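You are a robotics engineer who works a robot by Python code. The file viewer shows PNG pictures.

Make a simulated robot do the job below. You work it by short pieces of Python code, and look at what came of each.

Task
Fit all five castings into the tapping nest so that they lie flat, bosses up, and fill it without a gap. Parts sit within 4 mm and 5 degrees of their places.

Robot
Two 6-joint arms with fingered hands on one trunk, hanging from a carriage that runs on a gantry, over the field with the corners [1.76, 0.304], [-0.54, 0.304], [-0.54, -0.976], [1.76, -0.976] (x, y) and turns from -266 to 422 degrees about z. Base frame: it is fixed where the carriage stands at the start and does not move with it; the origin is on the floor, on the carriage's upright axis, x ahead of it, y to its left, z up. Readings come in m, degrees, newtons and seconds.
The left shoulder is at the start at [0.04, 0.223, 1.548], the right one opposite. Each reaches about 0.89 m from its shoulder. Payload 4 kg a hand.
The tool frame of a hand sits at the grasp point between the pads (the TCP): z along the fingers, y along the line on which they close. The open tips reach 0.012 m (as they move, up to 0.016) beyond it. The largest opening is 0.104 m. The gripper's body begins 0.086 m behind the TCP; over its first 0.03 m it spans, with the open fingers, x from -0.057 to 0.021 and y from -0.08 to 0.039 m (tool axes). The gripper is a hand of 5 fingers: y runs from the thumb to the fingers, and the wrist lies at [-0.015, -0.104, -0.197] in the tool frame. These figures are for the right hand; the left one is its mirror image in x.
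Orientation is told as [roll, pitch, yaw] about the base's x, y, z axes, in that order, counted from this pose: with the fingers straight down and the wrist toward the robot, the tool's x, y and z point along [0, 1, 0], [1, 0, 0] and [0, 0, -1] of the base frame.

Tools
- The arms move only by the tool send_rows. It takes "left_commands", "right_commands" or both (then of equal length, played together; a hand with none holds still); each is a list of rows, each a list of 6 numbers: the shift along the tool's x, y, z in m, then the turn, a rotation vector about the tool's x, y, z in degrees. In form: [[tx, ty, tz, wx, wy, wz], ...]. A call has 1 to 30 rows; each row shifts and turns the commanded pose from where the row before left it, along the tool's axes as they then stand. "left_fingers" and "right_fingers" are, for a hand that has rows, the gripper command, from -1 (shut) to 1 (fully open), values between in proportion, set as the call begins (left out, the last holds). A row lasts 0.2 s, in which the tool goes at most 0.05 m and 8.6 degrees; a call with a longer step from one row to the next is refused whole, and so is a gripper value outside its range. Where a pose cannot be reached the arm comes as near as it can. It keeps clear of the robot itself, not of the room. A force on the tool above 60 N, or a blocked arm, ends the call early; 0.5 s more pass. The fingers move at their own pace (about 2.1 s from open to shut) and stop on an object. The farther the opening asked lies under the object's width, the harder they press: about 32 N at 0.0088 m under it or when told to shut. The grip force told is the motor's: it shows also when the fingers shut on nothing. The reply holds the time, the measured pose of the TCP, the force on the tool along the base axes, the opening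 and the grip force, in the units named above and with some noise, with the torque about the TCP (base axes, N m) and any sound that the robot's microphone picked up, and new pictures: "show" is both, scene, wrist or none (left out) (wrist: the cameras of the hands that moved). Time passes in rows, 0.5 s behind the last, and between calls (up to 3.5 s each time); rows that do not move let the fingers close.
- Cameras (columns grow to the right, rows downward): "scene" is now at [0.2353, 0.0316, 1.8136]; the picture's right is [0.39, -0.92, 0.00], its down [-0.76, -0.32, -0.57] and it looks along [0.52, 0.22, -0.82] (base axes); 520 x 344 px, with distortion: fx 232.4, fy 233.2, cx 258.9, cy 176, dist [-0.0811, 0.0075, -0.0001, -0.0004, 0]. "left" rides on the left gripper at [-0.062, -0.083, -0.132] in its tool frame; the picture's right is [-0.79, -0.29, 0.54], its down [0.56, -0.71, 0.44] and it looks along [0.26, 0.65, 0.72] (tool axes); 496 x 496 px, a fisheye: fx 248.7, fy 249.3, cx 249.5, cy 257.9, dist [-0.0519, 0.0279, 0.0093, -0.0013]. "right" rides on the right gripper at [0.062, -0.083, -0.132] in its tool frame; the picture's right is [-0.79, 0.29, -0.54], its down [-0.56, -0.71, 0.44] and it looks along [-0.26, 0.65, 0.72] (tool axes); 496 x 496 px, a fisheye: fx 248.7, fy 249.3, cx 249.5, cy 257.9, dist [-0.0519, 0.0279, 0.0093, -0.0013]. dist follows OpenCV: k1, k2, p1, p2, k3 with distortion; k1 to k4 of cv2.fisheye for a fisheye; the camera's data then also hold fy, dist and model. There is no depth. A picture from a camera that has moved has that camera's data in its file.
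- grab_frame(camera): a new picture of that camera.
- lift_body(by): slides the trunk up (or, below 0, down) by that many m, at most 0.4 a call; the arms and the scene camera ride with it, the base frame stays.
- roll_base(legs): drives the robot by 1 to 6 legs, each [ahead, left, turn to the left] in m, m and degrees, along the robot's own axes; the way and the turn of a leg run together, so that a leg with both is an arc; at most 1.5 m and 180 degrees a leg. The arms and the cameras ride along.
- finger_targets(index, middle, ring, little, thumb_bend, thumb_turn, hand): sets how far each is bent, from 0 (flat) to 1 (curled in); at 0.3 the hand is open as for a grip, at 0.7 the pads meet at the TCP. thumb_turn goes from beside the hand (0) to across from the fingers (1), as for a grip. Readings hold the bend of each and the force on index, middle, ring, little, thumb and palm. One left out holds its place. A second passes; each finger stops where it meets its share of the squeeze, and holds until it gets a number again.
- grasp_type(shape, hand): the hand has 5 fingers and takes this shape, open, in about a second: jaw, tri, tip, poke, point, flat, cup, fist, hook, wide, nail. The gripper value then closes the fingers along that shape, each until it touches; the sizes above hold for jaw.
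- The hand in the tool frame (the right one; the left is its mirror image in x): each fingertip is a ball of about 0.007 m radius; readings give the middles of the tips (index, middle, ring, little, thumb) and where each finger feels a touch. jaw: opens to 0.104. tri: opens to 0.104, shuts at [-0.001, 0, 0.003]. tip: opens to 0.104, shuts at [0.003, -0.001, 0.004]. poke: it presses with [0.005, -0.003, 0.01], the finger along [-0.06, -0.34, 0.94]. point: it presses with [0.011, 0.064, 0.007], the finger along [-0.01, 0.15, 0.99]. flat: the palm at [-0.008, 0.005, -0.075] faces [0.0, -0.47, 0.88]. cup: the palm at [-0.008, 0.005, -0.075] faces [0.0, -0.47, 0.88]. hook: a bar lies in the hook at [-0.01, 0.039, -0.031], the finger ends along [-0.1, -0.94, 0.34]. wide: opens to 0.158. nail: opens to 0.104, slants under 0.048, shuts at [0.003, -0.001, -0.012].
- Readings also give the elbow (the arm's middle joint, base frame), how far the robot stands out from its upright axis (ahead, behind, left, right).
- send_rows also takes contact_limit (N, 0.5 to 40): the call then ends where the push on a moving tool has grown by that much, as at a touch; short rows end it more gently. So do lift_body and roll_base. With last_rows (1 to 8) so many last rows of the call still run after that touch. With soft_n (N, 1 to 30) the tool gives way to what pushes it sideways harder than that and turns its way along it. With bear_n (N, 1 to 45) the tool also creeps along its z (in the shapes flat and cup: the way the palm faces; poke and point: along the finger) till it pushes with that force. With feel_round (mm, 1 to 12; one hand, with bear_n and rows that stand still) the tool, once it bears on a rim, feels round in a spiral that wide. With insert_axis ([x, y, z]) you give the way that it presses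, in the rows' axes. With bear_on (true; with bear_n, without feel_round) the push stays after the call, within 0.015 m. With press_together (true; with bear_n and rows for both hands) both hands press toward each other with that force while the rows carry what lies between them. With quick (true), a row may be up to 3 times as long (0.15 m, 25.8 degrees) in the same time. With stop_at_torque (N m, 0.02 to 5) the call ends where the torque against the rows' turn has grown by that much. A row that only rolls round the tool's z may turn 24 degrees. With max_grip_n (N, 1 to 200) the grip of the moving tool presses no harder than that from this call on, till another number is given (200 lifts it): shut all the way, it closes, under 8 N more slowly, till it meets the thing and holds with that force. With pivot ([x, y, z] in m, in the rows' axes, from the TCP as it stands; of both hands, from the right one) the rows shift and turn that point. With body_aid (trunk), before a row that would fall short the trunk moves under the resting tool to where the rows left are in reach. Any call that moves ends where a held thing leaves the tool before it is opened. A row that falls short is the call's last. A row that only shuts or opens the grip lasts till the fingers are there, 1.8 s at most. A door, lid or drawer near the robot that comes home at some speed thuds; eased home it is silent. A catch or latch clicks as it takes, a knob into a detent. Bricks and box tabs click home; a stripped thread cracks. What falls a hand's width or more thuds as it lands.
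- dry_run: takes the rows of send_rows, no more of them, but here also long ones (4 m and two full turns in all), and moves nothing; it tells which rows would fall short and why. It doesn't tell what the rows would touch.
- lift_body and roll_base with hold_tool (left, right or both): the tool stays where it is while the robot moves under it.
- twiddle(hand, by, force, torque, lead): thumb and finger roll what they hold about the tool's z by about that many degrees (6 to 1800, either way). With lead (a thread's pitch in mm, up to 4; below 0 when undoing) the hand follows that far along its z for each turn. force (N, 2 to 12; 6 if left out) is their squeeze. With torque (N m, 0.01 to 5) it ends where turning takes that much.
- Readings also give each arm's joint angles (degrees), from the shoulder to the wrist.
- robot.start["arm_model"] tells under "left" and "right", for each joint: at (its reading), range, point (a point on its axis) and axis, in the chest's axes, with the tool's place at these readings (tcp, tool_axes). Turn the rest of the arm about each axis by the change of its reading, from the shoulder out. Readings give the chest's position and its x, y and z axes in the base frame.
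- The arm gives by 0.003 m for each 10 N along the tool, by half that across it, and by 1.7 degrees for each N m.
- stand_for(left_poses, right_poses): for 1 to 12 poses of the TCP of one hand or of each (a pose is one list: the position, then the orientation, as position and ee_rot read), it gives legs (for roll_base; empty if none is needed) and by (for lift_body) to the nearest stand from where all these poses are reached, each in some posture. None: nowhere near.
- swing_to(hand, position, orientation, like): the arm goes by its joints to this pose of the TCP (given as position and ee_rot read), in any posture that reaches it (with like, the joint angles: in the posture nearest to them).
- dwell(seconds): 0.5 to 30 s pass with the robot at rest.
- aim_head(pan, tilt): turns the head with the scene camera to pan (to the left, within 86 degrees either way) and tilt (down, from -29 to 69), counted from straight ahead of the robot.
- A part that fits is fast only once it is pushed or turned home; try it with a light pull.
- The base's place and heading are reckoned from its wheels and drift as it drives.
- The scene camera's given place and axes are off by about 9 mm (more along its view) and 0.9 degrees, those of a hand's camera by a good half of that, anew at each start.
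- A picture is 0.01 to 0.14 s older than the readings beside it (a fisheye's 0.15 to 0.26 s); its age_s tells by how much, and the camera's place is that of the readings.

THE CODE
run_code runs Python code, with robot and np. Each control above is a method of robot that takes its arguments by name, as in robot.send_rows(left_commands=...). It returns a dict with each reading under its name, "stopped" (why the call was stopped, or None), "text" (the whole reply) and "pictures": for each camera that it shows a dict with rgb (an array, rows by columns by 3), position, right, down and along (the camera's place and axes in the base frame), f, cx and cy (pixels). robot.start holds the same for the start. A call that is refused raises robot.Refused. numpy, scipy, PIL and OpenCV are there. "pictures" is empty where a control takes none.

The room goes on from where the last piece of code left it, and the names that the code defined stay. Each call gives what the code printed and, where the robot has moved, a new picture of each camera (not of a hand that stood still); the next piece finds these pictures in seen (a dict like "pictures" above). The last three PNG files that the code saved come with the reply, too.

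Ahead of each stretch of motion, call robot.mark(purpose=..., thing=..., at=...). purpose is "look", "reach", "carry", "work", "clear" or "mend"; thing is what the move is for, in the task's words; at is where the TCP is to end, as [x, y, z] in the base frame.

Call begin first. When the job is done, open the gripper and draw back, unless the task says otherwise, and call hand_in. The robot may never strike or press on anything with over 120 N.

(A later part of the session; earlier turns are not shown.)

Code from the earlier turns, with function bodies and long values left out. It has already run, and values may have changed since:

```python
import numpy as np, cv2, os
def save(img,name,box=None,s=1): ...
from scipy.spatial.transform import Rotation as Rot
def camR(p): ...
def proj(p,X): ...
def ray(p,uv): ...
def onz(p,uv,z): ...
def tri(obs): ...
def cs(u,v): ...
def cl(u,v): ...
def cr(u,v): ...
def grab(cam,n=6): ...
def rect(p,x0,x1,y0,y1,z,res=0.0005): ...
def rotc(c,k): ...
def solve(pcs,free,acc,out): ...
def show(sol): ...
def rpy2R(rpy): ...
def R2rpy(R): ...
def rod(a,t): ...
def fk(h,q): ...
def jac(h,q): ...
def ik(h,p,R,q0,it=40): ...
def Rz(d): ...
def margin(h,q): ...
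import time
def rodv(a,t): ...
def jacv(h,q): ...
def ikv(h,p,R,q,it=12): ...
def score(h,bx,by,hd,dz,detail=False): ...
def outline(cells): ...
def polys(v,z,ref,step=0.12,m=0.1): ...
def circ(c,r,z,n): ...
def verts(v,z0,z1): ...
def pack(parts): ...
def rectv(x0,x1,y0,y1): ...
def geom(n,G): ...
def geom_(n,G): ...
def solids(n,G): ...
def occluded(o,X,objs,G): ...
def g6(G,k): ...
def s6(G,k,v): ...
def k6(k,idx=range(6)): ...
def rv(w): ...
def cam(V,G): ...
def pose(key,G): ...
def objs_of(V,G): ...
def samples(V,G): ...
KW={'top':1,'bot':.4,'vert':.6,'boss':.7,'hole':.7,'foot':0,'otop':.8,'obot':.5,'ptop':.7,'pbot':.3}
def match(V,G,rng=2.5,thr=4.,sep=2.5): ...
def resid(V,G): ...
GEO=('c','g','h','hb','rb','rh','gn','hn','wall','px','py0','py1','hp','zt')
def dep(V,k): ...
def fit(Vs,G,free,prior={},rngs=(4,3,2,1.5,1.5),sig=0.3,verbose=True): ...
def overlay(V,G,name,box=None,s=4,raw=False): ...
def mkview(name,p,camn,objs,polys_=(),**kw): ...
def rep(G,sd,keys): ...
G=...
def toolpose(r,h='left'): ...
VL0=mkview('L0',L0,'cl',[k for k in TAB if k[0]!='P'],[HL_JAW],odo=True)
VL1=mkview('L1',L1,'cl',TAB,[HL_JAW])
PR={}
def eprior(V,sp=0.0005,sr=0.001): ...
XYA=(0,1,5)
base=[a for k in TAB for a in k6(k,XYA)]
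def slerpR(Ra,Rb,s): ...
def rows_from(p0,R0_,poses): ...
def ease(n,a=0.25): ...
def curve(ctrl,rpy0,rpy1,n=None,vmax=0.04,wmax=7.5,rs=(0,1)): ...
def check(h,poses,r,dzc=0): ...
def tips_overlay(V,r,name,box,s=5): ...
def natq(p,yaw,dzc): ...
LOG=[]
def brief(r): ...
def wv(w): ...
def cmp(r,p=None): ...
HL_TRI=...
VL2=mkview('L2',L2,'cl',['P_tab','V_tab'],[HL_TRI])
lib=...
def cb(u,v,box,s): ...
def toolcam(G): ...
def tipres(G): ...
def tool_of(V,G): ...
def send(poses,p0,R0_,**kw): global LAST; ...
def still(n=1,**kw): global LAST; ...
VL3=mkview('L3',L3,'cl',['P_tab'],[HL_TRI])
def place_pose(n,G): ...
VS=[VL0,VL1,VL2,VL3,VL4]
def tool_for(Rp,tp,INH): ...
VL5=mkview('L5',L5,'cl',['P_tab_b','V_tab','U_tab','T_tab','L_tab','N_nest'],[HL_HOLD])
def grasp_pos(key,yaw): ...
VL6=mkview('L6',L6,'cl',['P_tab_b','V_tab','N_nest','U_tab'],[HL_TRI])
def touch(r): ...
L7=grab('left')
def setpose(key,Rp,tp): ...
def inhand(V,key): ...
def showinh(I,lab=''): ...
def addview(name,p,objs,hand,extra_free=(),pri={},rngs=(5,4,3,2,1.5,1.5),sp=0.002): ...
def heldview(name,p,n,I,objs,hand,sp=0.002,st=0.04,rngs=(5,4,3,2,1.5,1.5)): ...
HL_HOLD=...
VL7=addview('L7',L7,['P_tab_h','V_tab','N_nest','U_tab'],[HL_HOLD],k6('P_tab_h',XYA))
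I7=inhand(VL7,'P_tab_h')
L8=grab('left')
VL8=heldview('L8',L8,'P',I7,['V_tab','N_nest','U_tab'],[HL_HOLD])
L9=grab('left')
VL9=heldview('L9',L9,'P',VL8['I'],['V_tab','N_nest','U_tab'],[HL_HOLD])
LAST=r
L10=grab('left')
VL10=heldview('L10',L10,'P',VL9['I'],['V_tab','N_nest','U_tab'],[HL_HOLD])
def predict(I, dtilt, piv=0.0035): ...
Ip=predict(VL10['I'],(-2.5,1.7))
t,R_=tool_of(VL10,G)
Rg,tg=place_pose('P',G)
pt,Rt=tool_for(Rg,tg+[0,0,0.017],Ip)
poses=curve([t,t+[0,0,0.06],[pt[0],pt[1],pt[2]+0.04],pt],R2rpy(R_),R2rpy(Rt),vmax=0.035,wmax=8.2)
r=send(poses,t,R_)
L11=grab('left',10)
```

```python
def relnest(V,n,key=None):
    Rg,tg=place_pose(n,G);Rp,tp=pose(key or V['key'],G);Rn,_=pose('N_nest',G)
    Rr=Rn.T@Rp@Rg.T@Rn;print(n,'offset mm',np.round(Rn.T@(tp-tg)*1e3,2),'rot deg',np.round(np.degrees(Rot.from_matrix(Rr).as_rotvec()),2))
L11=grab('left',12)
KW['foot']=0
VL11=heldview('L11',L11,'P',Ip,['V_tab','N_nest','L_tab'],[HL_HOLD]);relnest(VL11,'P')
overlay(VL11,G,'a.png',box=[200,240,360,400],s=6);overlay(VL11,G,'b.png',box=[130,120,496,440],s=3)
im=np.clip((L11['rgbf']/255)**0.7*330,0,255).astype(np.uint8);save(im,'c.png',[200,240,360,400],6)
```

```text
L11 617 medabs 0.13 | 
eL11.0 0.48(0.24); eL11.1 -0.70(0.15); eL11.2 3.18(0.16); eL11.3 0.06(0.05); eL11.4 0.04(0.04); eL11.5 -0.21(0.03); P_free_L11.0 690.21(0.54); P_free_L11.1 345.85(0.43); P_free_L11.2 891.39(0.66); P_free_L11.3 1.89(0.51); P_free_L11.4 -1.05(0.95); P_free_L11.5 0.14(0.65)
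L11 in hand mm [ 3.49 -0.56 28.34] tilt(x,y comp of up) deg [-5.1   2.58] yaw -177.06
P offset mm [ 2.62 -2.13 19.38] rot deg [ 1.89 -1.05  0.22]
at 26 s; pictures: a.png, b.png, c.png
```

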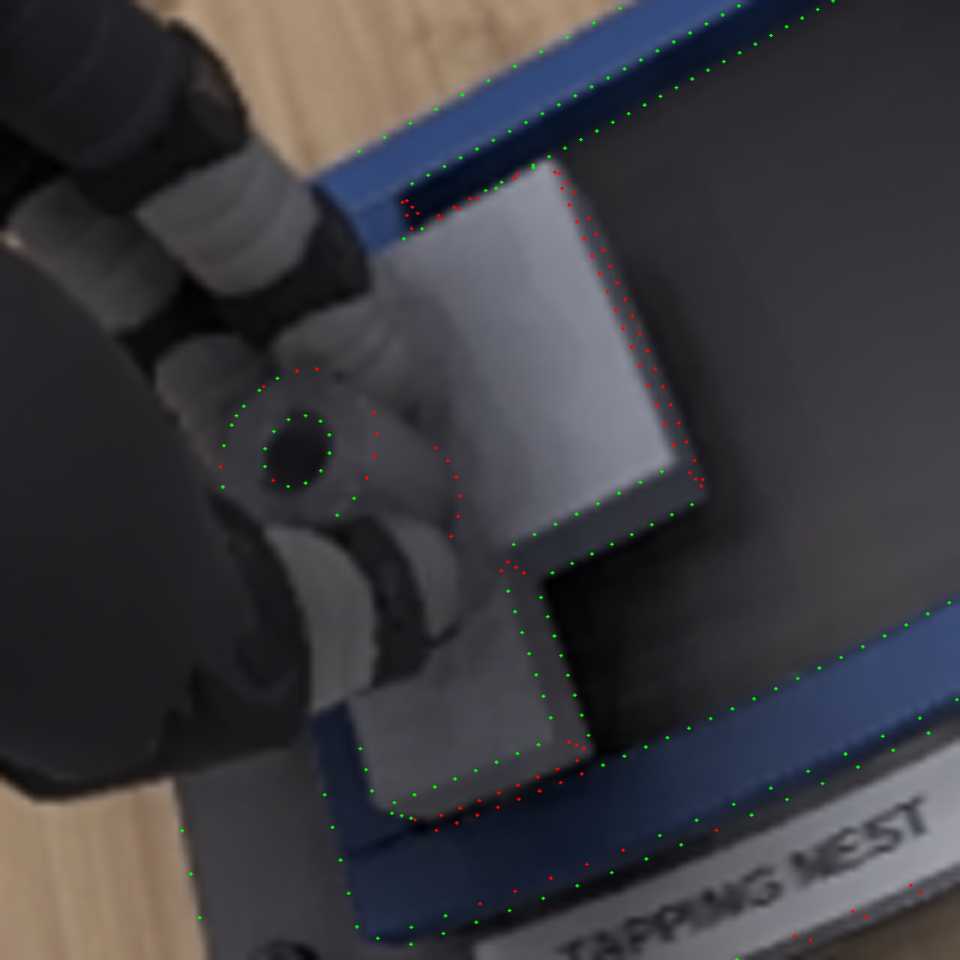

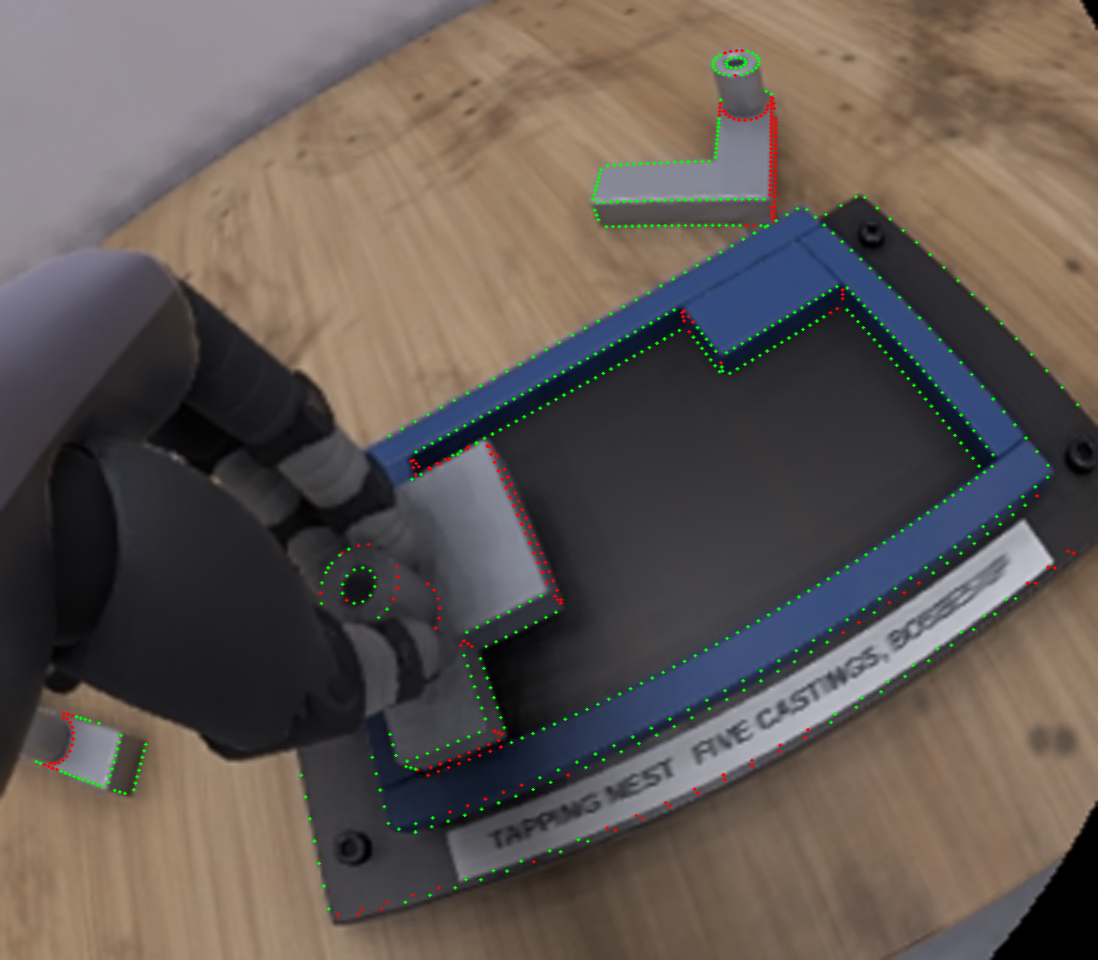

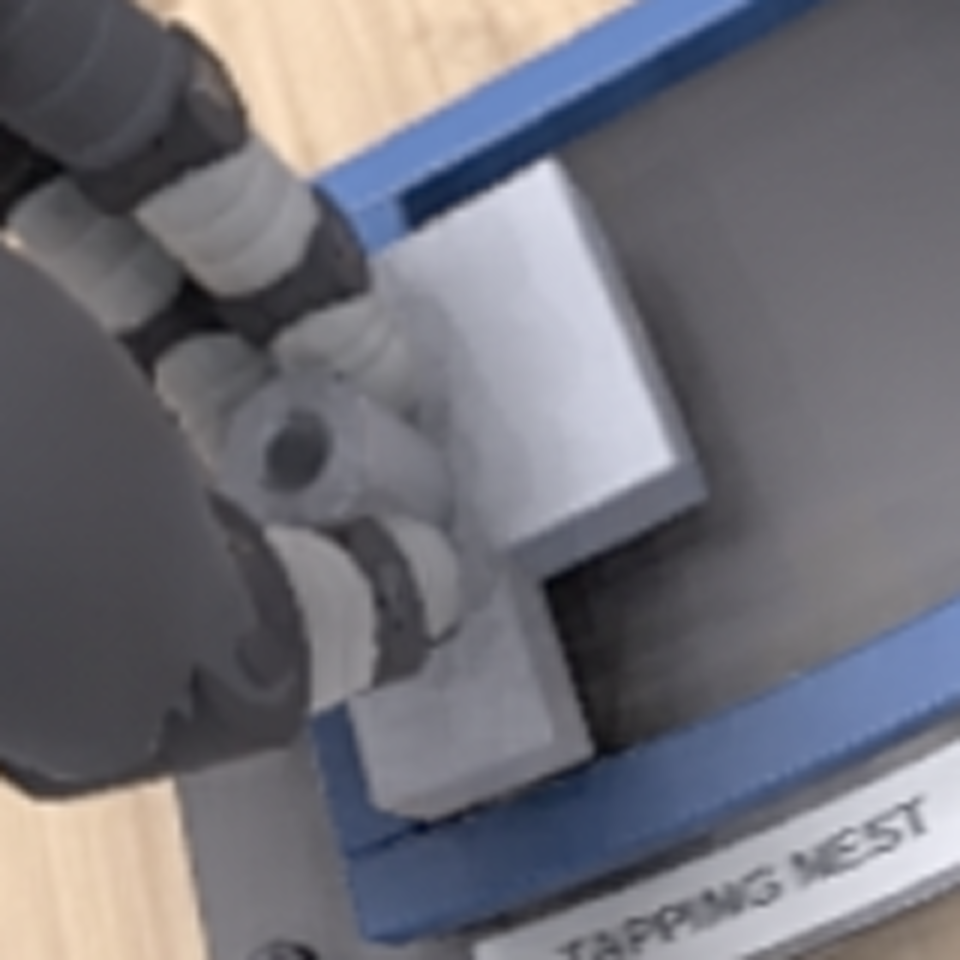

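```python
lib=lib.replace("thr=4.,sep=2.5","thr=3.,sep=2.0").replace("img=V['p']['rgbf'];M={}","img=300*(V['p']['rgbf']/255)**0.7;M={}");exec(lib)
for V in(VL7,VL8,VL10,VL11):V.pop('spl',None)
for V in VS:V.pop('spl',None)
VS=[VL0,VL1,VL2,VL3,VL5,VL6,VL7,VL11]
EFREE=[]
for V in VS:EFREE+=eprior(V,0.001,0.0015)
def extra(G):
    t,R_=tool_of(VL6,G);zz=((pose('P_tab_b',G)[1]+[0,0,G['h']]-t)@R_)[2]
    t,R_=tool_of(VL7,G);b=((pose('P_tab_h',G)[1]+[0,0,0.025]-t)@R_)
    return np.r_[tipres(G),(zz-0.012)/0.0007,(b[0]-0.0016)/0.0006,(b[1]-0.0)/0.0006]
OBJF=base+k6('P_tab_b',XYA)+k6('P_tab_h',XYA)+k6('P_free_L11')
free=OBJF+k6('odo',XYA)+list(GEO)+k6('cl')+EFREE
t0=time.time()
sd=fit(VS,G,free,PR,rngs=(2,1.5,1.5),extra=extra);rep(G,sd,free);print(extra(G)[-3:],time.time()-t0)
relnest(VL11,'P');showinh(inhand(VL11,'P_free_L11'));showinh(inhand(VL7,'P_tab_h'))
overlay(VL11,G,'a.png',box=[200,240,360,400],s=6)
```

```text
L0 1013 medabs 0.11 | L1 585 medabs 0.12 | L2 233 medabs 0.16 | L3 115 medabs 0.16 | L5 1077 medabs 0.11 | L6 733 medabs 0.12 | L7 747 medabs 0.11 | L11 668 medabs 0.12 | 
P_tab.0 888.33(0.58); P_tab.1 624.25(0.64); P_tab.5 6.15(0.21); V_tab.0 881.86(0.52); V_tab.1 490.76(0.55); V_tab.5 50.51(0.18); U_tab.0 1035.34(0.92); U_tab.1 345.83(0.90); U_tab.5 30.61(0.27); T_tab.0 599.61(0.70); T_tab.1 511.63(0.80); T_tab.5 18.84(0.25); L_tab.0 528.78(0.96); L_tab.1 368.60(1.02); L_tab.5 -26.58(0.28); N_nest.0 758.96(0.67); N_nest.1 359.83(0.64); N_nest.5 -0.18(0.16); P_tab_b.0 798.01(0.49); P_tab_b.1 546.84(0.53); P_tab_b.5 -95.51(0.28); P_tab_h.0 797.28(0.49); P_tab_h.1 547.39(0.53); P_tab_h.5 -97.24(0.27); P_free_L11.0 690.02(0.76); P_free_L11.1 346.25(0.82); P_free_L11.2 890.41(0.88); P_free_L11.3 2.32(0.46); P_free_L11.4 -3.52(0.70); P_free_L11.5 -0.57(0.35); odo.0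 -1.58(1.62); odo.1 0.55(1.79); odo.5 0.07(0.10); c 23.97(0.06); g 0.52(0.03); h 13.01(0.15); hb 22.07(0.10); rb 9.88(0.06); rh 4.03(0.07); gn 0.70(0.06); hn 9.79(0.12); wall 12.26(0.08); px 124.09(0.32); py0 77.49(0.22); py1 60.52(0.20); hp 11.21(0.21); zt 861.07(0.71); cl.0 -4.34(0.39); cl.1 -7.29(0.44); cl.2 -1.09(0.67); cl.3 -0.11(0.10); cl.4 -0.14(0.09); cl.5 0.36(0.12); eL0.0 -0.02(1.00); eL0.1 0.01(1.00); eL0.2 0.11(0.69); eL0.3 0.02(0.07); eL0.4 0.02(0.06); eL0.5 0.00(0.08); eL1.0 1.92(0.57); eL1.1 0.12(0.60); eL1.2 -1.14(0.58); eL1.3 0.06(0.07); eL1.4 -0.08(0.06); eL1.5 0.04(0.04); eL2.0 0.25(0.58); eL2.1 0.82(0.57); eL2.2 -2.04(0.46); eL2.3 -0.02(0.08); eL2.4 -0.02(0.08); eL2.5 0.02(0.07); eL3.0 0.05(0.59); eL3.1 -0.22(0.59); eL3.2 -0.36(0.54); eL3.3 -0.03(0.08); eL3.4 -0.00(0.08); eL3.5 0.00(0.08); eL5.0 -0.22(0.54); eL5.1 0.60(0.53); eL5.2 0.22(0.39); eL5.3 -0.01(0.06); eL5.4 0.05(0.05); eL5.5 0.09(0.04); eL6.0 -0.72(0.50); eL6.1 -0.67(0.49); eL6.2 0.30(0.45); eL6.3 -0.00(0.06); eL6.4 0.07(0.05); eL6.5 0.00(0.05); eL7.0 -1.06(0.50); eL7.1 -0.43(0.49); eL7.2 0.47(0.45); eL7.3 0.01(0.06); eL7.4 0.04(0.05); eL7.5 0.04(0.05); eL11.0 -0.20(0.71); eL11.1 -0.23(0.68); eL11.2 2.43(0.42); eL11.3 0.13(0.06); eL11.4 0.01(0.06); eL11.5 -0.21(0.05)
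[ 0.4568 -0.6452  0.4028] 12.890747547149658
P offset mm [ 3.01 -1.82 18.14] rot deg [ 2.34 -3.5  -0.39]
 in hand mm [ 3.13 -0.87 28.66] tilt(x,y comp of up) deg [-2.65  2.34] yaw -176.5
 in hand mm [ 1.24  0.29 27.98] tilt(x,y comp of up) deg [-0.06 -0.11] yaw -177.76
at 26 s; pictures: a.png
```

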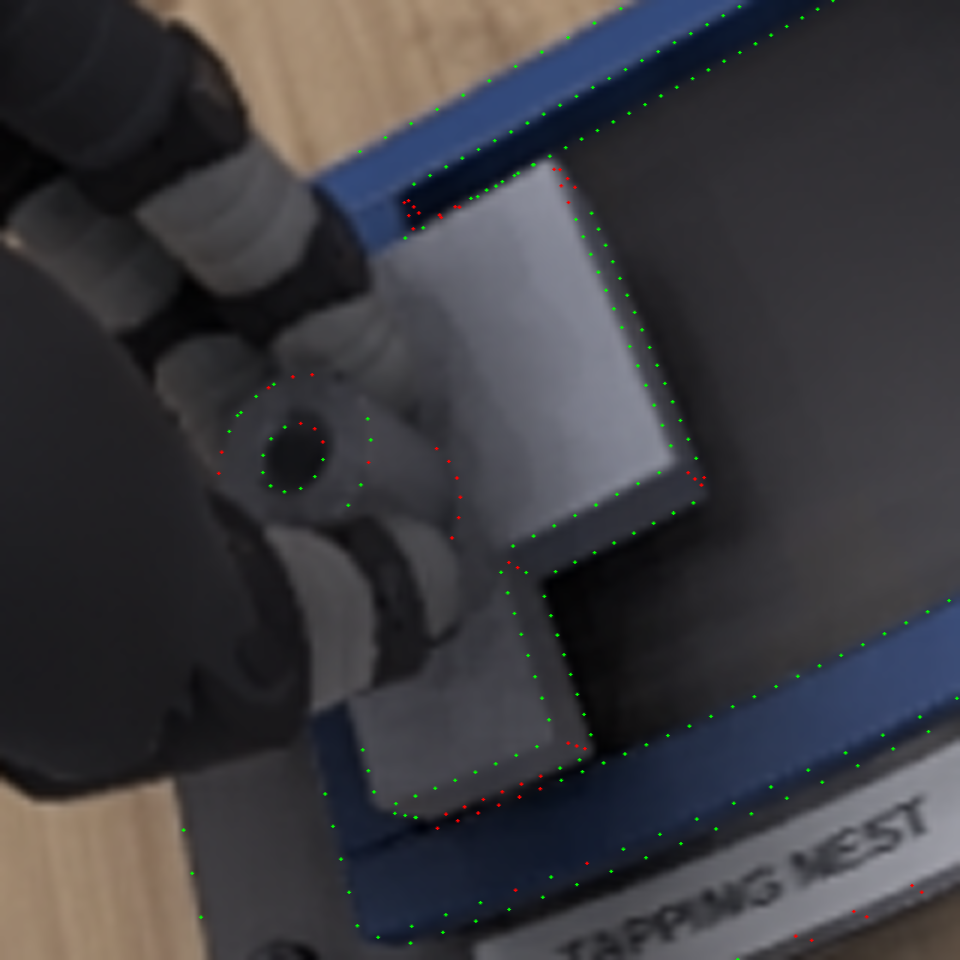

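```python
key='P_free_L11'
def gripres(V,key,b=(0.0016,0.0002),s=0.0004):
    def f(G):
        t,R_=tool_of(V,G);Rp,tp=pose(key,G);c=(tp+Rp[:,2]*0.0245-t)@R_
        return (c[:2]-b)/s
    return f
sd=fit([VL11],G,k6(key),{key+'.4':(np.radians(-2.3),0.008)},rngs=(1.5,1.5),extra=gripres(VL11,key));relnest(VL11,'P');I=inhand(VL11,key);showinh(I)
t,R_=tool_of(VL11,G);Rg,tg=place_pose('P',G);pt,Rt=tool_for(Rg,tg+[0,0,0.013],I);print(pt-t,R2rpy(Rt))
def lin(t,R_,pt,Rt,n): return [(t+(pt-t)*s,slerpR(R_,Rt,s)) for s in ease(n)]
r=send(lin(t,R_,pt,Rt,2),t,R_);touch(r)
L12=grab('left',12);cmp(r,L12)
def heldview(name,p,n,I,objs,hand,sp=0.001,st=0.02,rngs=(3,2,1.5,1.5),b=(0.0016,0.0002),sb=0.0005):
    key=n+'_free_'+name;V=mkview(name,p,'cl',objs,hand)
    e=eprior(V,0.001,0.0015);pe={k:(0,.003) for k in e[:3]}
    t,R_=tool_of(V,G);setpose(key,R_@I[0],t+R_@I[1])
    V['objs']=objs+[key];fit([V],G,[],{},rngs=(),verbose=False) if False else None
    V['objs']=objs;fit([V],G,e,{**PR,**pe},rngs=(6,4,3,2),verbose=False)
    t,R_=tool_of(V,G);setpose(key,R_@I[0],t+R_@I[1])
    V['objs']=objs+[key]
    pri={k:(G[k],s) for k,s in zip(k6(key),(.003,.003,sp,st,st,0.1))}
    sd=fit([V],G,e+k6(key),{**PR,**pe,**pri},rngs=rngs,extra=gripres(V,key,b,sb));rep(G,sd,e+k6(key));V['e']=e;V['key']=key
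    V['I']=inhand(V,key);showinh(V['I'],name);return V
VL12=heldview('L12',L12,'P',I,['V_tab','N_nest','L_tab'],[HL_HOLD]);relnest(VL12,'P')
t2,R2=tool_of(VL12,G);print('tool reached - wanted',(t2-pt)*1e3,R2rpy(R2)-R2rpy(Rt))
overlay(VL12,G,'a.png',box=[200,240,360,400],s=6)
```

```text
L11 672 medabs 0.13 | 
P offset mm [ 2.76 -1.85 18.46] rot deg [ 2.42 -2.45 -0.21]
 in hand mm [ 3.33 -0.86 28.32] tilt(x,y comp of up) deg [-3.69  2.2 ] yaw -176.61
[-0.0015  0.0031 -0.0055] [-3.6988 -2.1971 93.1998]
{'stopped': None, 't': 27.1, 'left_position': [0.6902, 0.3479, 0.9098], 'left_ee_rot': [-3.8, -2.3, 93.5], 'left_contact_force': [0.2, 0.2, -0.7], 'left_ft_torque': [0.0, 0.03, 0.02], 'left_width': 0.0081, 'left_gripper_force': 8.4, 'left_finger forces': [4.8, 3.7, 0.1, 0.1, 7.6, 0.0], 'left_fingertips': [[-0.0061, 0.0112, 0.0053], [0.01, 0.012, 0.0038], [0.0279, -0.0046, -0.0665], [0.0432, -0.0078, -0.0701], [-0.0005, -0.0143, 0.0037]], 'left_joint angles': [-39.1, 8.4, 0.0, 94.2, -42.5, -38.0, 90.6], 'chest position': [0.7893, -0.0755, 1.5474], 'robot x, y, heading': [0.7892, -0.0762, 41.0]}
["left joints allow a turn about the tool's z of: [40.0, -120.0]"]
touch [[-0.0037, 0.0071, 0.0041], [0.0082, 0.0074, 0.0035], None, None, [0.001, -0.0102, 0.0033]] mean None bend [0.66, 0.67, 1.0, 1.0, 0.67, 1.0]
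read [0.6902 0.3479 0.9098] fk-read [-1.   0.8  0.7] [ 0.06  0.07 -0.05] cam-read [-0.2  1.5  0.6] [0.09 0.07 0.02]
L12 682 medabs 0.13 | 
eL12.0 -1.22(0.27); eL12.1 -0.96(0.17); eL12.2 1.24(0.16); eL12.3 0.07(0.06); eL12.4 -0.04(0.05); eL12.5 0.08(0.03); P_free_L12.0 686.98(0.22); P_free_L12.1 348.85(0.26); P_free_L12.2 883.02(0.39); P_free_L12.3 1.43(0.41); P_free_L12.4 0.71(0.55); P_free_L12.5 0.67(0.27)
L12 in hand mm [ 3.69 -0.69 28.49] tilt(x,y comp of up) deg [-4.37  0.82] yaw -177.05
P offset mm [-0.04  0.76 10.75] rot deg [1.43 0.7  0.86]
tool reached - wanted [ 0.2943  0.5732 -2.0598] [-0.0573 -0.0945  0.4029]
at 27 s; pictures: scene, left, a.png
```

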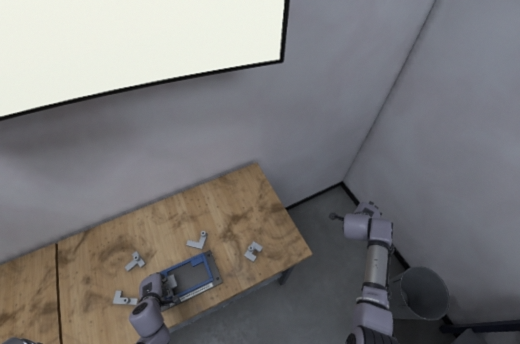

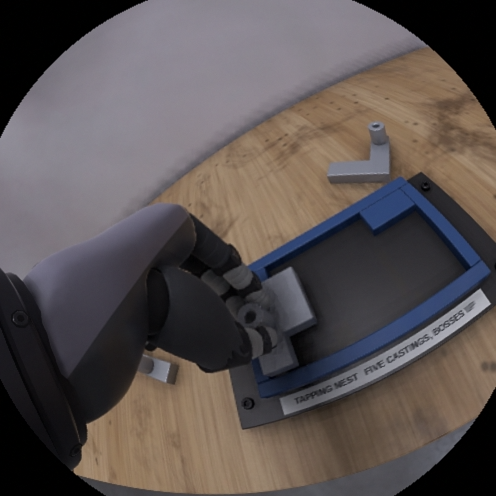

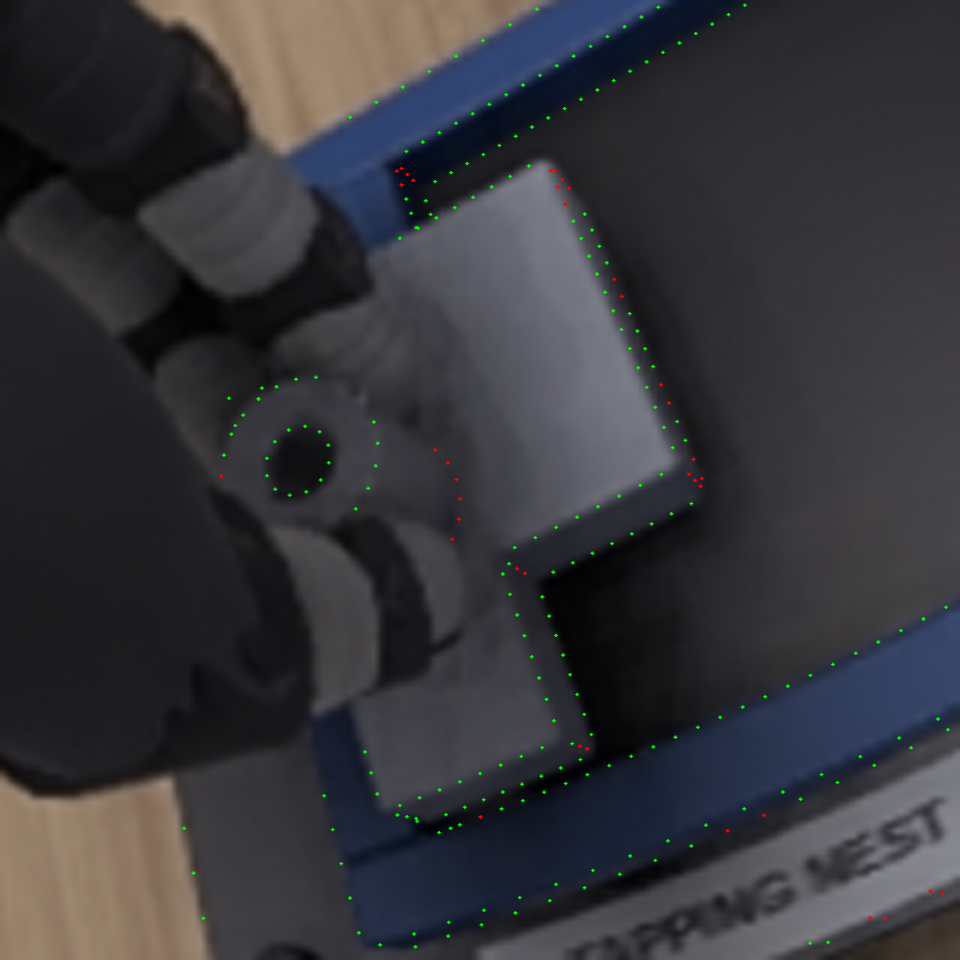

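```python
I=VL12['I'];t,R_=tool_of(VL12,G);Rg,tg=place_pose('P',G)
Rg2=slerpR(pose(VL12['key'],G)[0],Rg,0.8)
p1,Rt=tool_for(Rg2,tg+[0,0,0.0107],I)
poses=[(p1,Rt)]+[(p1-[0,0,z],Rt) for z in(0.003,0.007,0.010,0.0118)]
r=send(poses,t,R_,contact_limit=3);touch(r)
L13=grab('left',12);cmp(r,L13)
VL13=heldview('L13',L13,'P',I,['V_tab','N_nest','L_tab'],[HL_HOLD]);relnest(VL13,'P')
t2,R2=tool_of(VL13,G);print('tool reached - wanted',(t2-poses[-1][0])*1e3,R2rpy(R2)-R2rpy(Rt))
overlay(VL13,G,'a.png',box=[200,240,360,400],s=6)
```

```text
{'stopped': "stopped in row 4 (left hand): the force on the tool changed by as much as was asked; the commanded pose now lies on the row's line, as far along as the tool got", 't': 28.3, 'left_position': [0.6888, 0.3479, 0.9083], 'left_ee_rot': [-4.5, -0.9, 92.9], 'left_contact_force': [0.3, -0.1, -1.4], 'left_ft_torque': [-0.01, -0.03, -0.01], 'left_width': 0.008, 'left_gripper_force': 7.6, 'left_finger forces': [5.3, 3.9, 0.0, 0.1, 8.6, 0.0], 'left_fingertips': [[-0.0063, 0.0107, 0.0046], [0.0101, 0.0122, 0.0028], [0.0279, -0.0046, -0.0665], [0.0432, -0.0078, -0.0701], [0.0009, -0.016, 0.0044]], 'left_joint angles': [-39.1, 9.1, 0.0, 94.4, -39.4, -37.4, 88.8], 'chest position': [0.7894, -0.0755, 1.5474], 'robot x, y, heading': [0.7892, -0.0762, 41.0]}
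["left joints allow a turn about the tool's z of: [40.0, -120.0]", "stopped in row 4 (left hand): the force on the tool changed by as much as was asked; the commanded pose now lies on the row's line, as far along as the tool got"]
touch [[-0.004, 0.0069, 0.0041], [0.0074, 0.0078, 0.004], None, None, [0.0018, -0.0111, 0.0036]] mean None bend [0.66, 0.67, 1.0, 1.0, 0.67, 1.0]
read [0.6888 0.3479 0.9083] fk-read [ 0.2  0.8 -0.1] [0.04 0.03 0.1 ] cam-read [1.3 1.7 1.2] [0.04 0.15 0.05]
L13 673 medabs 0.12 | 
eL13.0 -2.41(0.28); eL13.1 0.40(0.18); eL13.2 0.28(0.16); eL13.3 0.06(0.06); eL13.4 -0.01(0.05); eL13.5 0.08(0.03); P_free_L13.0 686.17(0.21); P_free_L13.1 350.04(0.25); P_free_L13.2 881.33(0.39); P_free_L13.3 1.63(0.42); P_free_L13.4 -0.84(0.55); P_free_L13.5 -0.42(0.26)
L13 in hand mm [ 3.62 -0.4  28.32] tilt(x,y comp of up) deg [-3.55 -0.78] yaw -176.55
P offset mm [-0.85  1.96  9.06] rot deg [ 1.64 -0.83 -0.23]
tool reached - wanted [-1.0084  1.8155  9.9793] [-0.2272  0.3054  0.0953]
at 28 s; pictures: scene, a.png
```

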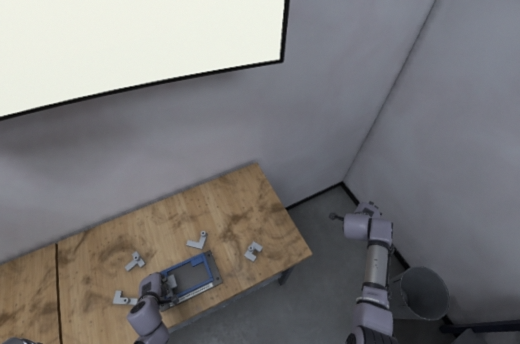

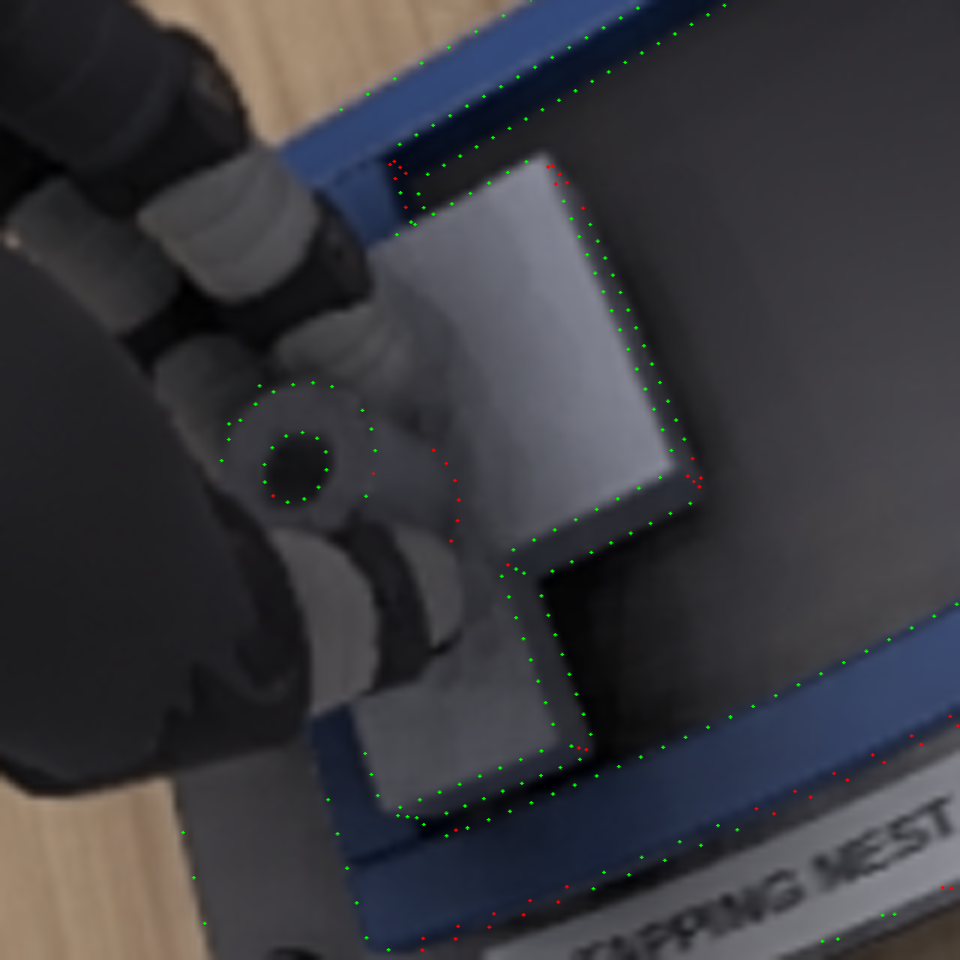

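```python
t,R_=tool_of(VL13,G);p1=t+[0.0004,-0.0022,0.0002]
poses=[(p1,R_),(p1,R_)]+[(p1-[0,0,z],R_) for z in(0.003,0.006,0.0085,0.0102)]
r=send(poses,t,R_,contact_limit=3);touch(r)
L14=grab('left',12);cmp(r,L14)
VL14=heldview('L14',L14,'P',VL13['I'],['V_tab','N_nest','L_tab'],[HL_HOLD]);relnest(VL14,'P')
t2,R2=tool_of(VL14,G);print('tool reached - wanted',(t2-poses[-1][0])*1e3,R2rpy(R2)-R2rpy(R_))
overlay(VL14,G,'a.png',box=[200,240,360,400],s=6)
```

```text
{'stopped': "stopped in row 6 (left hand): the force on the tool changed by as much as was asked; the commanded pose now lies on the row's line, as far along as the tool got", 't': 30.2, 'left_position': [0.6895, 0.3479, 0.9], 'left_ee_rot': [-4.4, -0.9, 92.9], 'left_contact_force': [-0.3, -0.2, 1.1], 'left_ft_torque': [0.01, -0.02, 0.02], 'left_width': 0.0079, 'left_gripper_force': 8.2, 'left_finger forces': [5.6, 4.2, 0.0, 0.1, 8.8, 0.0], 'left_fingertips': [[-0.0061, 0.0108, 0.0055], [0.0097, 0.0114, 0.0044], [0.0279, -0.0046, -0.0665], [0.0432, -0.0078, -0.0701], [-0.0005, -0.0141, 0.0048]], 'left_joint angles': [-38.5, 8.7, 0.0, 92.4, -40.9, -36.3, 90.2], 'chest position': [0.7893, -0.0754, 1.5474], 'robot x, y, heading': [0.7892, -0.0762, 41.0]}
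["left joints allow a turn about the tool's z of: [30.0, -120.0]", "stopped in row 6 (left hand): the force on the tool changed by as much as was asked; the commanded pose now lies on the row's line, as far along as the tool got"]
touch [[-0.0051, 0.0068, 0.0039], [0.0078, 0.0068, 0.0045], None, None, [0.0024, -0.0098, 0.0031]] mean None bend [0.66, 0.66, 1.0, 1.0, 0.67, 1.0]
read [0.6895 0.3479 0.9   ] fk-read [-0.5 -0.8  0.5] [-0.03  0.01  0.15] cam-read [ 1.3 -1.4  1.4] [-0.01  0.04  0.11]
L14 679 medabs 0.13 | 
eL14.0 -2.83(0.27); eL14.1 0.73(0.16); eL14.2 0.27(0.16); eL14.3 0.04(0.06); eL14.4 0.00(0.05); eL14.5 0.11(0.03); P_free_L14.0 686.05(0.22); P_free_L14.1 347.45(0.29); P_free_L14.2 873.43(0.43); P_free_L14.3 0.76(0.40); P_free_L14.4 0.13(0.56); P_free_L14.5 -0.17(0.30)
L14 in hand mm [ 3.95 -0.14 28.08] tilt(x,y comp of up) deg [-4.49  0.14] yaw -176.7
P offset mm [-0.97 -0.64  1.15] rot deg [0.76 0.13 0.02]
tool reached - wanted [-0.123  -0.668   1.8809] [ 0.0676 -0.0894  0.0951]
at 30 s; pictures: scene, left, a.png
```

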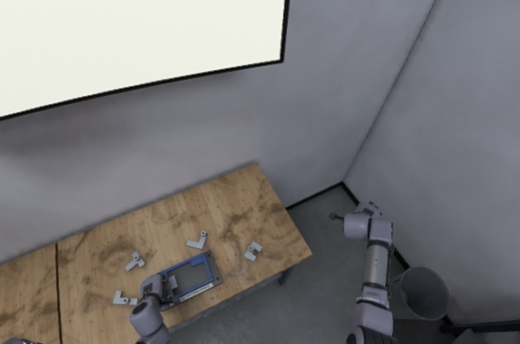

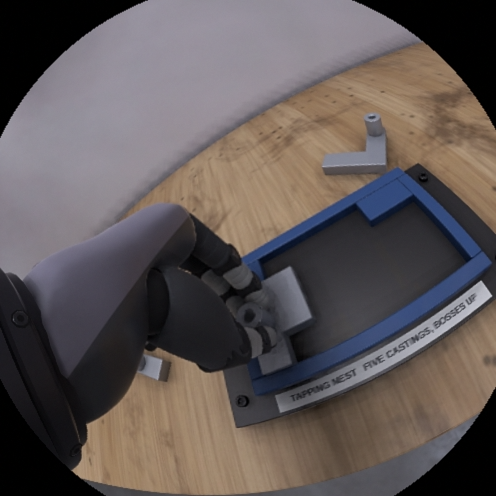

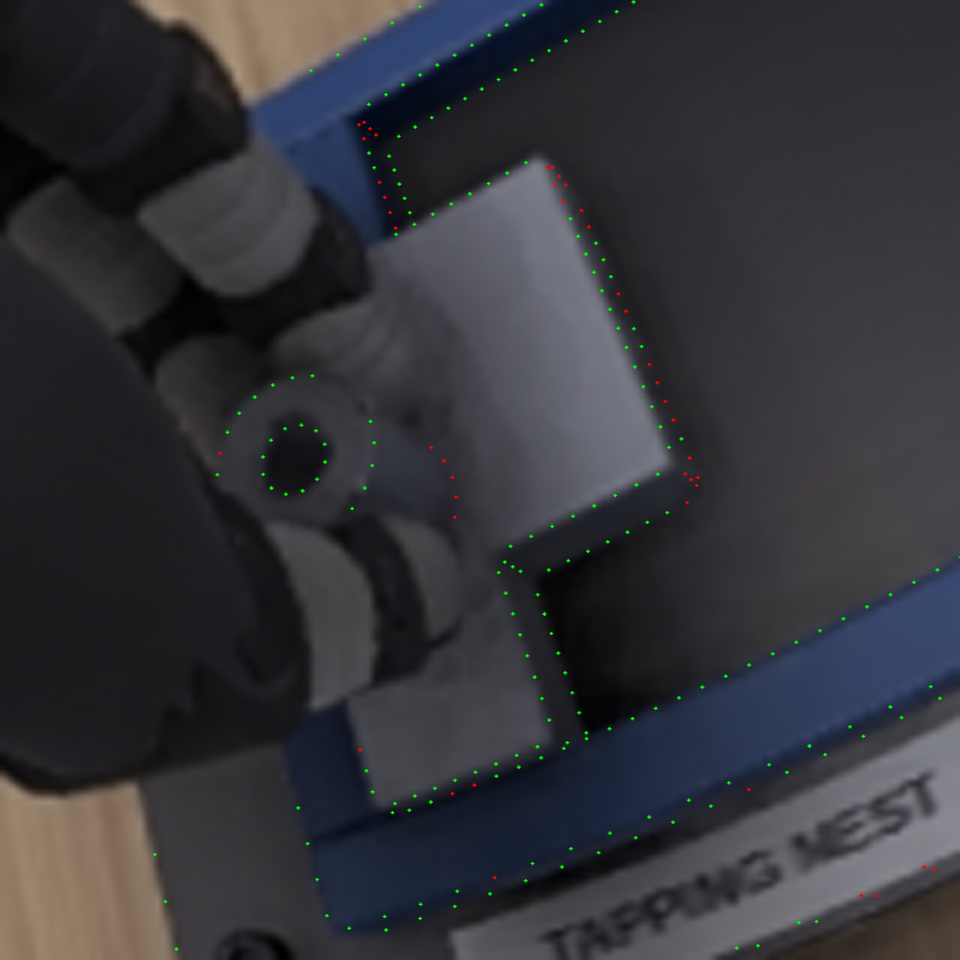

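```python
ZG=0.028;BOSS_T=np.array([0.0014,0.0002,0])
s6(G,'P_nest',[G['P_free_L14.0'],G['P_free_L14.1'],0,0,0,G['P_free_L14.5']])
def release_and_reach(Vw,key,yaw,thing,nxt,rise=0.05,w=0.044):
    t,R_=tool_of(Vw,G);tg=grasp_pos(key,yaw)+[0,0,0.0015]
    up=t+[0,0,0.03]
    p1=[(t,R_),(t,R_),(t+[0,0,0.004],R_),(t+[0,0,0.016],R_),(up,R_)]
    poses=curve([up,up+[0,0,rise],[tg[0],tg[1],up[2]+rise],tg+[0,0,0.05],tg],R2rpy(R_),[0,0,yaw],vmax=0.036,wmax=8.2,rs=(0,0.85))
    return t,R_,p1,poses,tg
t,R_,p1,poses,tg=release_and_reach(VL14,'V_tab',27,'','')
check('left',p1+poses,LAST);print(np.array([np.r_[p,R2rpy(R)] for p,R in p1+poses]))
print(natq([0.831,0.372,0.9],66,0))
```

```text
left n 17 ok True min margin 23.9 sv 0.062 maxstep 12.8 end q [ -1.  16.  75.  33. -40. -28.]
[[ 0.6878  0.3472  0.9017 -4.4073 -0.9001 93.1203]
 [ 0.6878  0.3472  0.9017 -4.4073 -0.9001 93.1203]
 [ 0.6878  0.3472  0.9057 -4.4073 -0.9001 93.1203]
 [ 0.6878  0.3472  0.9177 -4.4073 -0.9001 93.1203]
 [ 0.6878  0.3472  0.9317 -4.4073 -0.9001 93.1203]
 [ 0.6896  0.3485  0.9392 -4.269  -0.8718 91.0449]
 [ 0.7045  0.3594  0.9529 -3.8596 -0.7882 84.9037]
 [ 0.7264  0.3755  0.961  -3.3617 -0.6865 77.434 ]
 [ 0.7491  0.392   0.9652 -2.8638 -0.5849 69.9644]
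 [ 0.772   0.4087  0.9668 -2.3659 -0.4832 62.4947]
 [ 0.7949  0.4255  0.9663 -1.868  -0.3815 55.0251]
 [ 0.8176  0.4421  0.9634 -1.3701 -0.2798 47.5554]
 [ 0.84    0.4585  0.9574 -0.8722 -0.1781 40.0858]
 [ 0.8611  0.4739  0.9465 -0.3743 -0.0764 32.6161]
 [ 0.8777  0.486   0.9259  0.      0.     27.    ]
 [ 0.8822  0.4894  0.8997  0.      0.     27.    ]
 [ 0.8823  0.4894  0.8906  0.      0.     27.    ]]
(True, array([-22.,  -0.,  89., -26., -36.,  42.]), array([22.807,  0.07 ]))
at 30 s; pictures: none, as the robot has not moved
```

```python
robot.mark(purpose='clear',thing='P-shaped casting',at=p1[-1][0].tolist())
r=send(p1,t,R_,left_fingers=wv(0.044));touch(r)
L15=grab('left',10)
VL15=addview('L15',L15,['P_nest','V_tab','N_nest','L_tab'],[HL_TRI],k6('P_nest',XYA),rngs=(6,4,3,2,1.5),sp=.003);relnest(VL15,'P','P_nest')
overlay(VL15,G,'b.png',box=[220,200,460,440],s=4)
t2,R2=tool_of(VL15,G);print('tool reached - wanted',(t2-p1[-1][0])*1e3)
if r['stopped'] is None:
    robot.mark(purpose='reach',thing='V-shaped casting',at=tg.tolist())
    r=send(poses,*p1[-1]);touch(r)
    L16=grab('left',8)
    VL16=addview('L16',L16,['V_tab','N_nest','U_tab','P_nest'],[HL_TRI],rngs=(6,4,3,2,1.5),sp=.003)
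    t2,R2=tool_of(VL16,G);print('tool reached - wanted',(t2-tg)*1e3,'boss in tool',(pose('V_tab',G)[1]-t2)@R2)
    overlay(VL16,G,'a.png',box=[190,250,430,490],s=4)
```

```text
{'stopped': None, 't': 32.9, 'left_position': [0.689, 0.3455, 0.9305], 'left_ee_rot': [-4.5, -0.9, 92.9], 'left_contact_force': [0.0, -0.4, 0.6], 'left_ft_torque': [0.04, 0.01, 0.02], 'left_width': 0.0445, 'left_gripper_force': 0.1, 'left_finger forces': [0.1, 0.0, 0.0, 0.0, 0.0, 0.0], 'left_fingertips': [[-0.0082, 0.0293, 0.0045], [0.0105, 0.0293, 0.0035], [0.0259, -0.0072, -0.0563], [0.042, -0.009, -0.0623], [-0.0008, -0.0294, 0.0031]], 'left_joint angles': [-41.3, 9.3, 0.0, 100.2, -36.9, -40.4, 85.7], 'chest position': [0.7893, -0.0754, 1.5474], 'robot x, y, heading': [0.7892, -0.0762, 41.0]}
["left joints allow a turn about the tool's z of: [40.0, -120.0]"]
touch None mean None bend [0.53, 0.53, 0.95, 0.96, 0.52, 1.0]
L15 640 medabs 0.13 | 
eL15.0 -0.59(0.24); eL15.1 0.15(0.17); eL15.2 -0.82(0.16); eL15.3 0.02(0.05); eL15.4 -0.05(0.04); eL15.5 0.07(0.03); P_nest.0 685.78(0.16); P_nest.1 347.86(0.13); P_nest.5 0.12(0.24)
P offset mm [-1.24 -0.23  0.  ] rot deg [0.   0.   0.31]
tool reached - wanted [-0.1069 -0.4317 -0.943 ]
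{'stopped': None, 't': 35.7, 'left_position': [0.8833, 0.4877, 0.8895], 'left_ee_rot': [0.0, -0.1, 26.7], 'left_contact_force': [0.5, -0.5, 0.9], 'left_ft_torque': [0.01, -0.02, -0.04], 'left_width': 0.0445, 'left_gripper_force': 0.1, 'left_finger forces': [0.1, 0.0, 0.1, 0.1, 0.0, 0.0], 'left_fingertips': [[-0.0082, 0.0293, 0.0045], [0.0105, 0.0293, 0.0035], [0.0259, -0.0072, -0.0563], [0.042, -0.009, -0.0623], [-0.0008, -0.0294, 0.0031]], 'left_joint angles': [-1.0, 15.5, 0.0, 74.7, 33.6, -40.0, -28.5], 'chest position': [0.7893, -0.0754, 1.5474], 'robot x, y, heading': [0.7892, -0.0762, 41.0]}
["left joints allow a turn about the tool's z of: [70.0, -140.0]"]
touch None mean None bend [0.53, 0.53, 0.95, 0.96, 0.52, 1.0]
L16 376 medabs 0.12 | 
eL16.0 -2.30(0.13); eL16.1 -1.52(0.15); eL16.2 2.73(0.12); eL16.3 -0.01(0.05); eL16.4 0.01(0.04); eL16.5 -0.04(0.02)
tool reached - wanted [ 0.1031 -2.1609  1.9595] boss in tool [0.0034 0.001  0.0315]
at 36 s; pictures: scene, left, b.png, a.png
```

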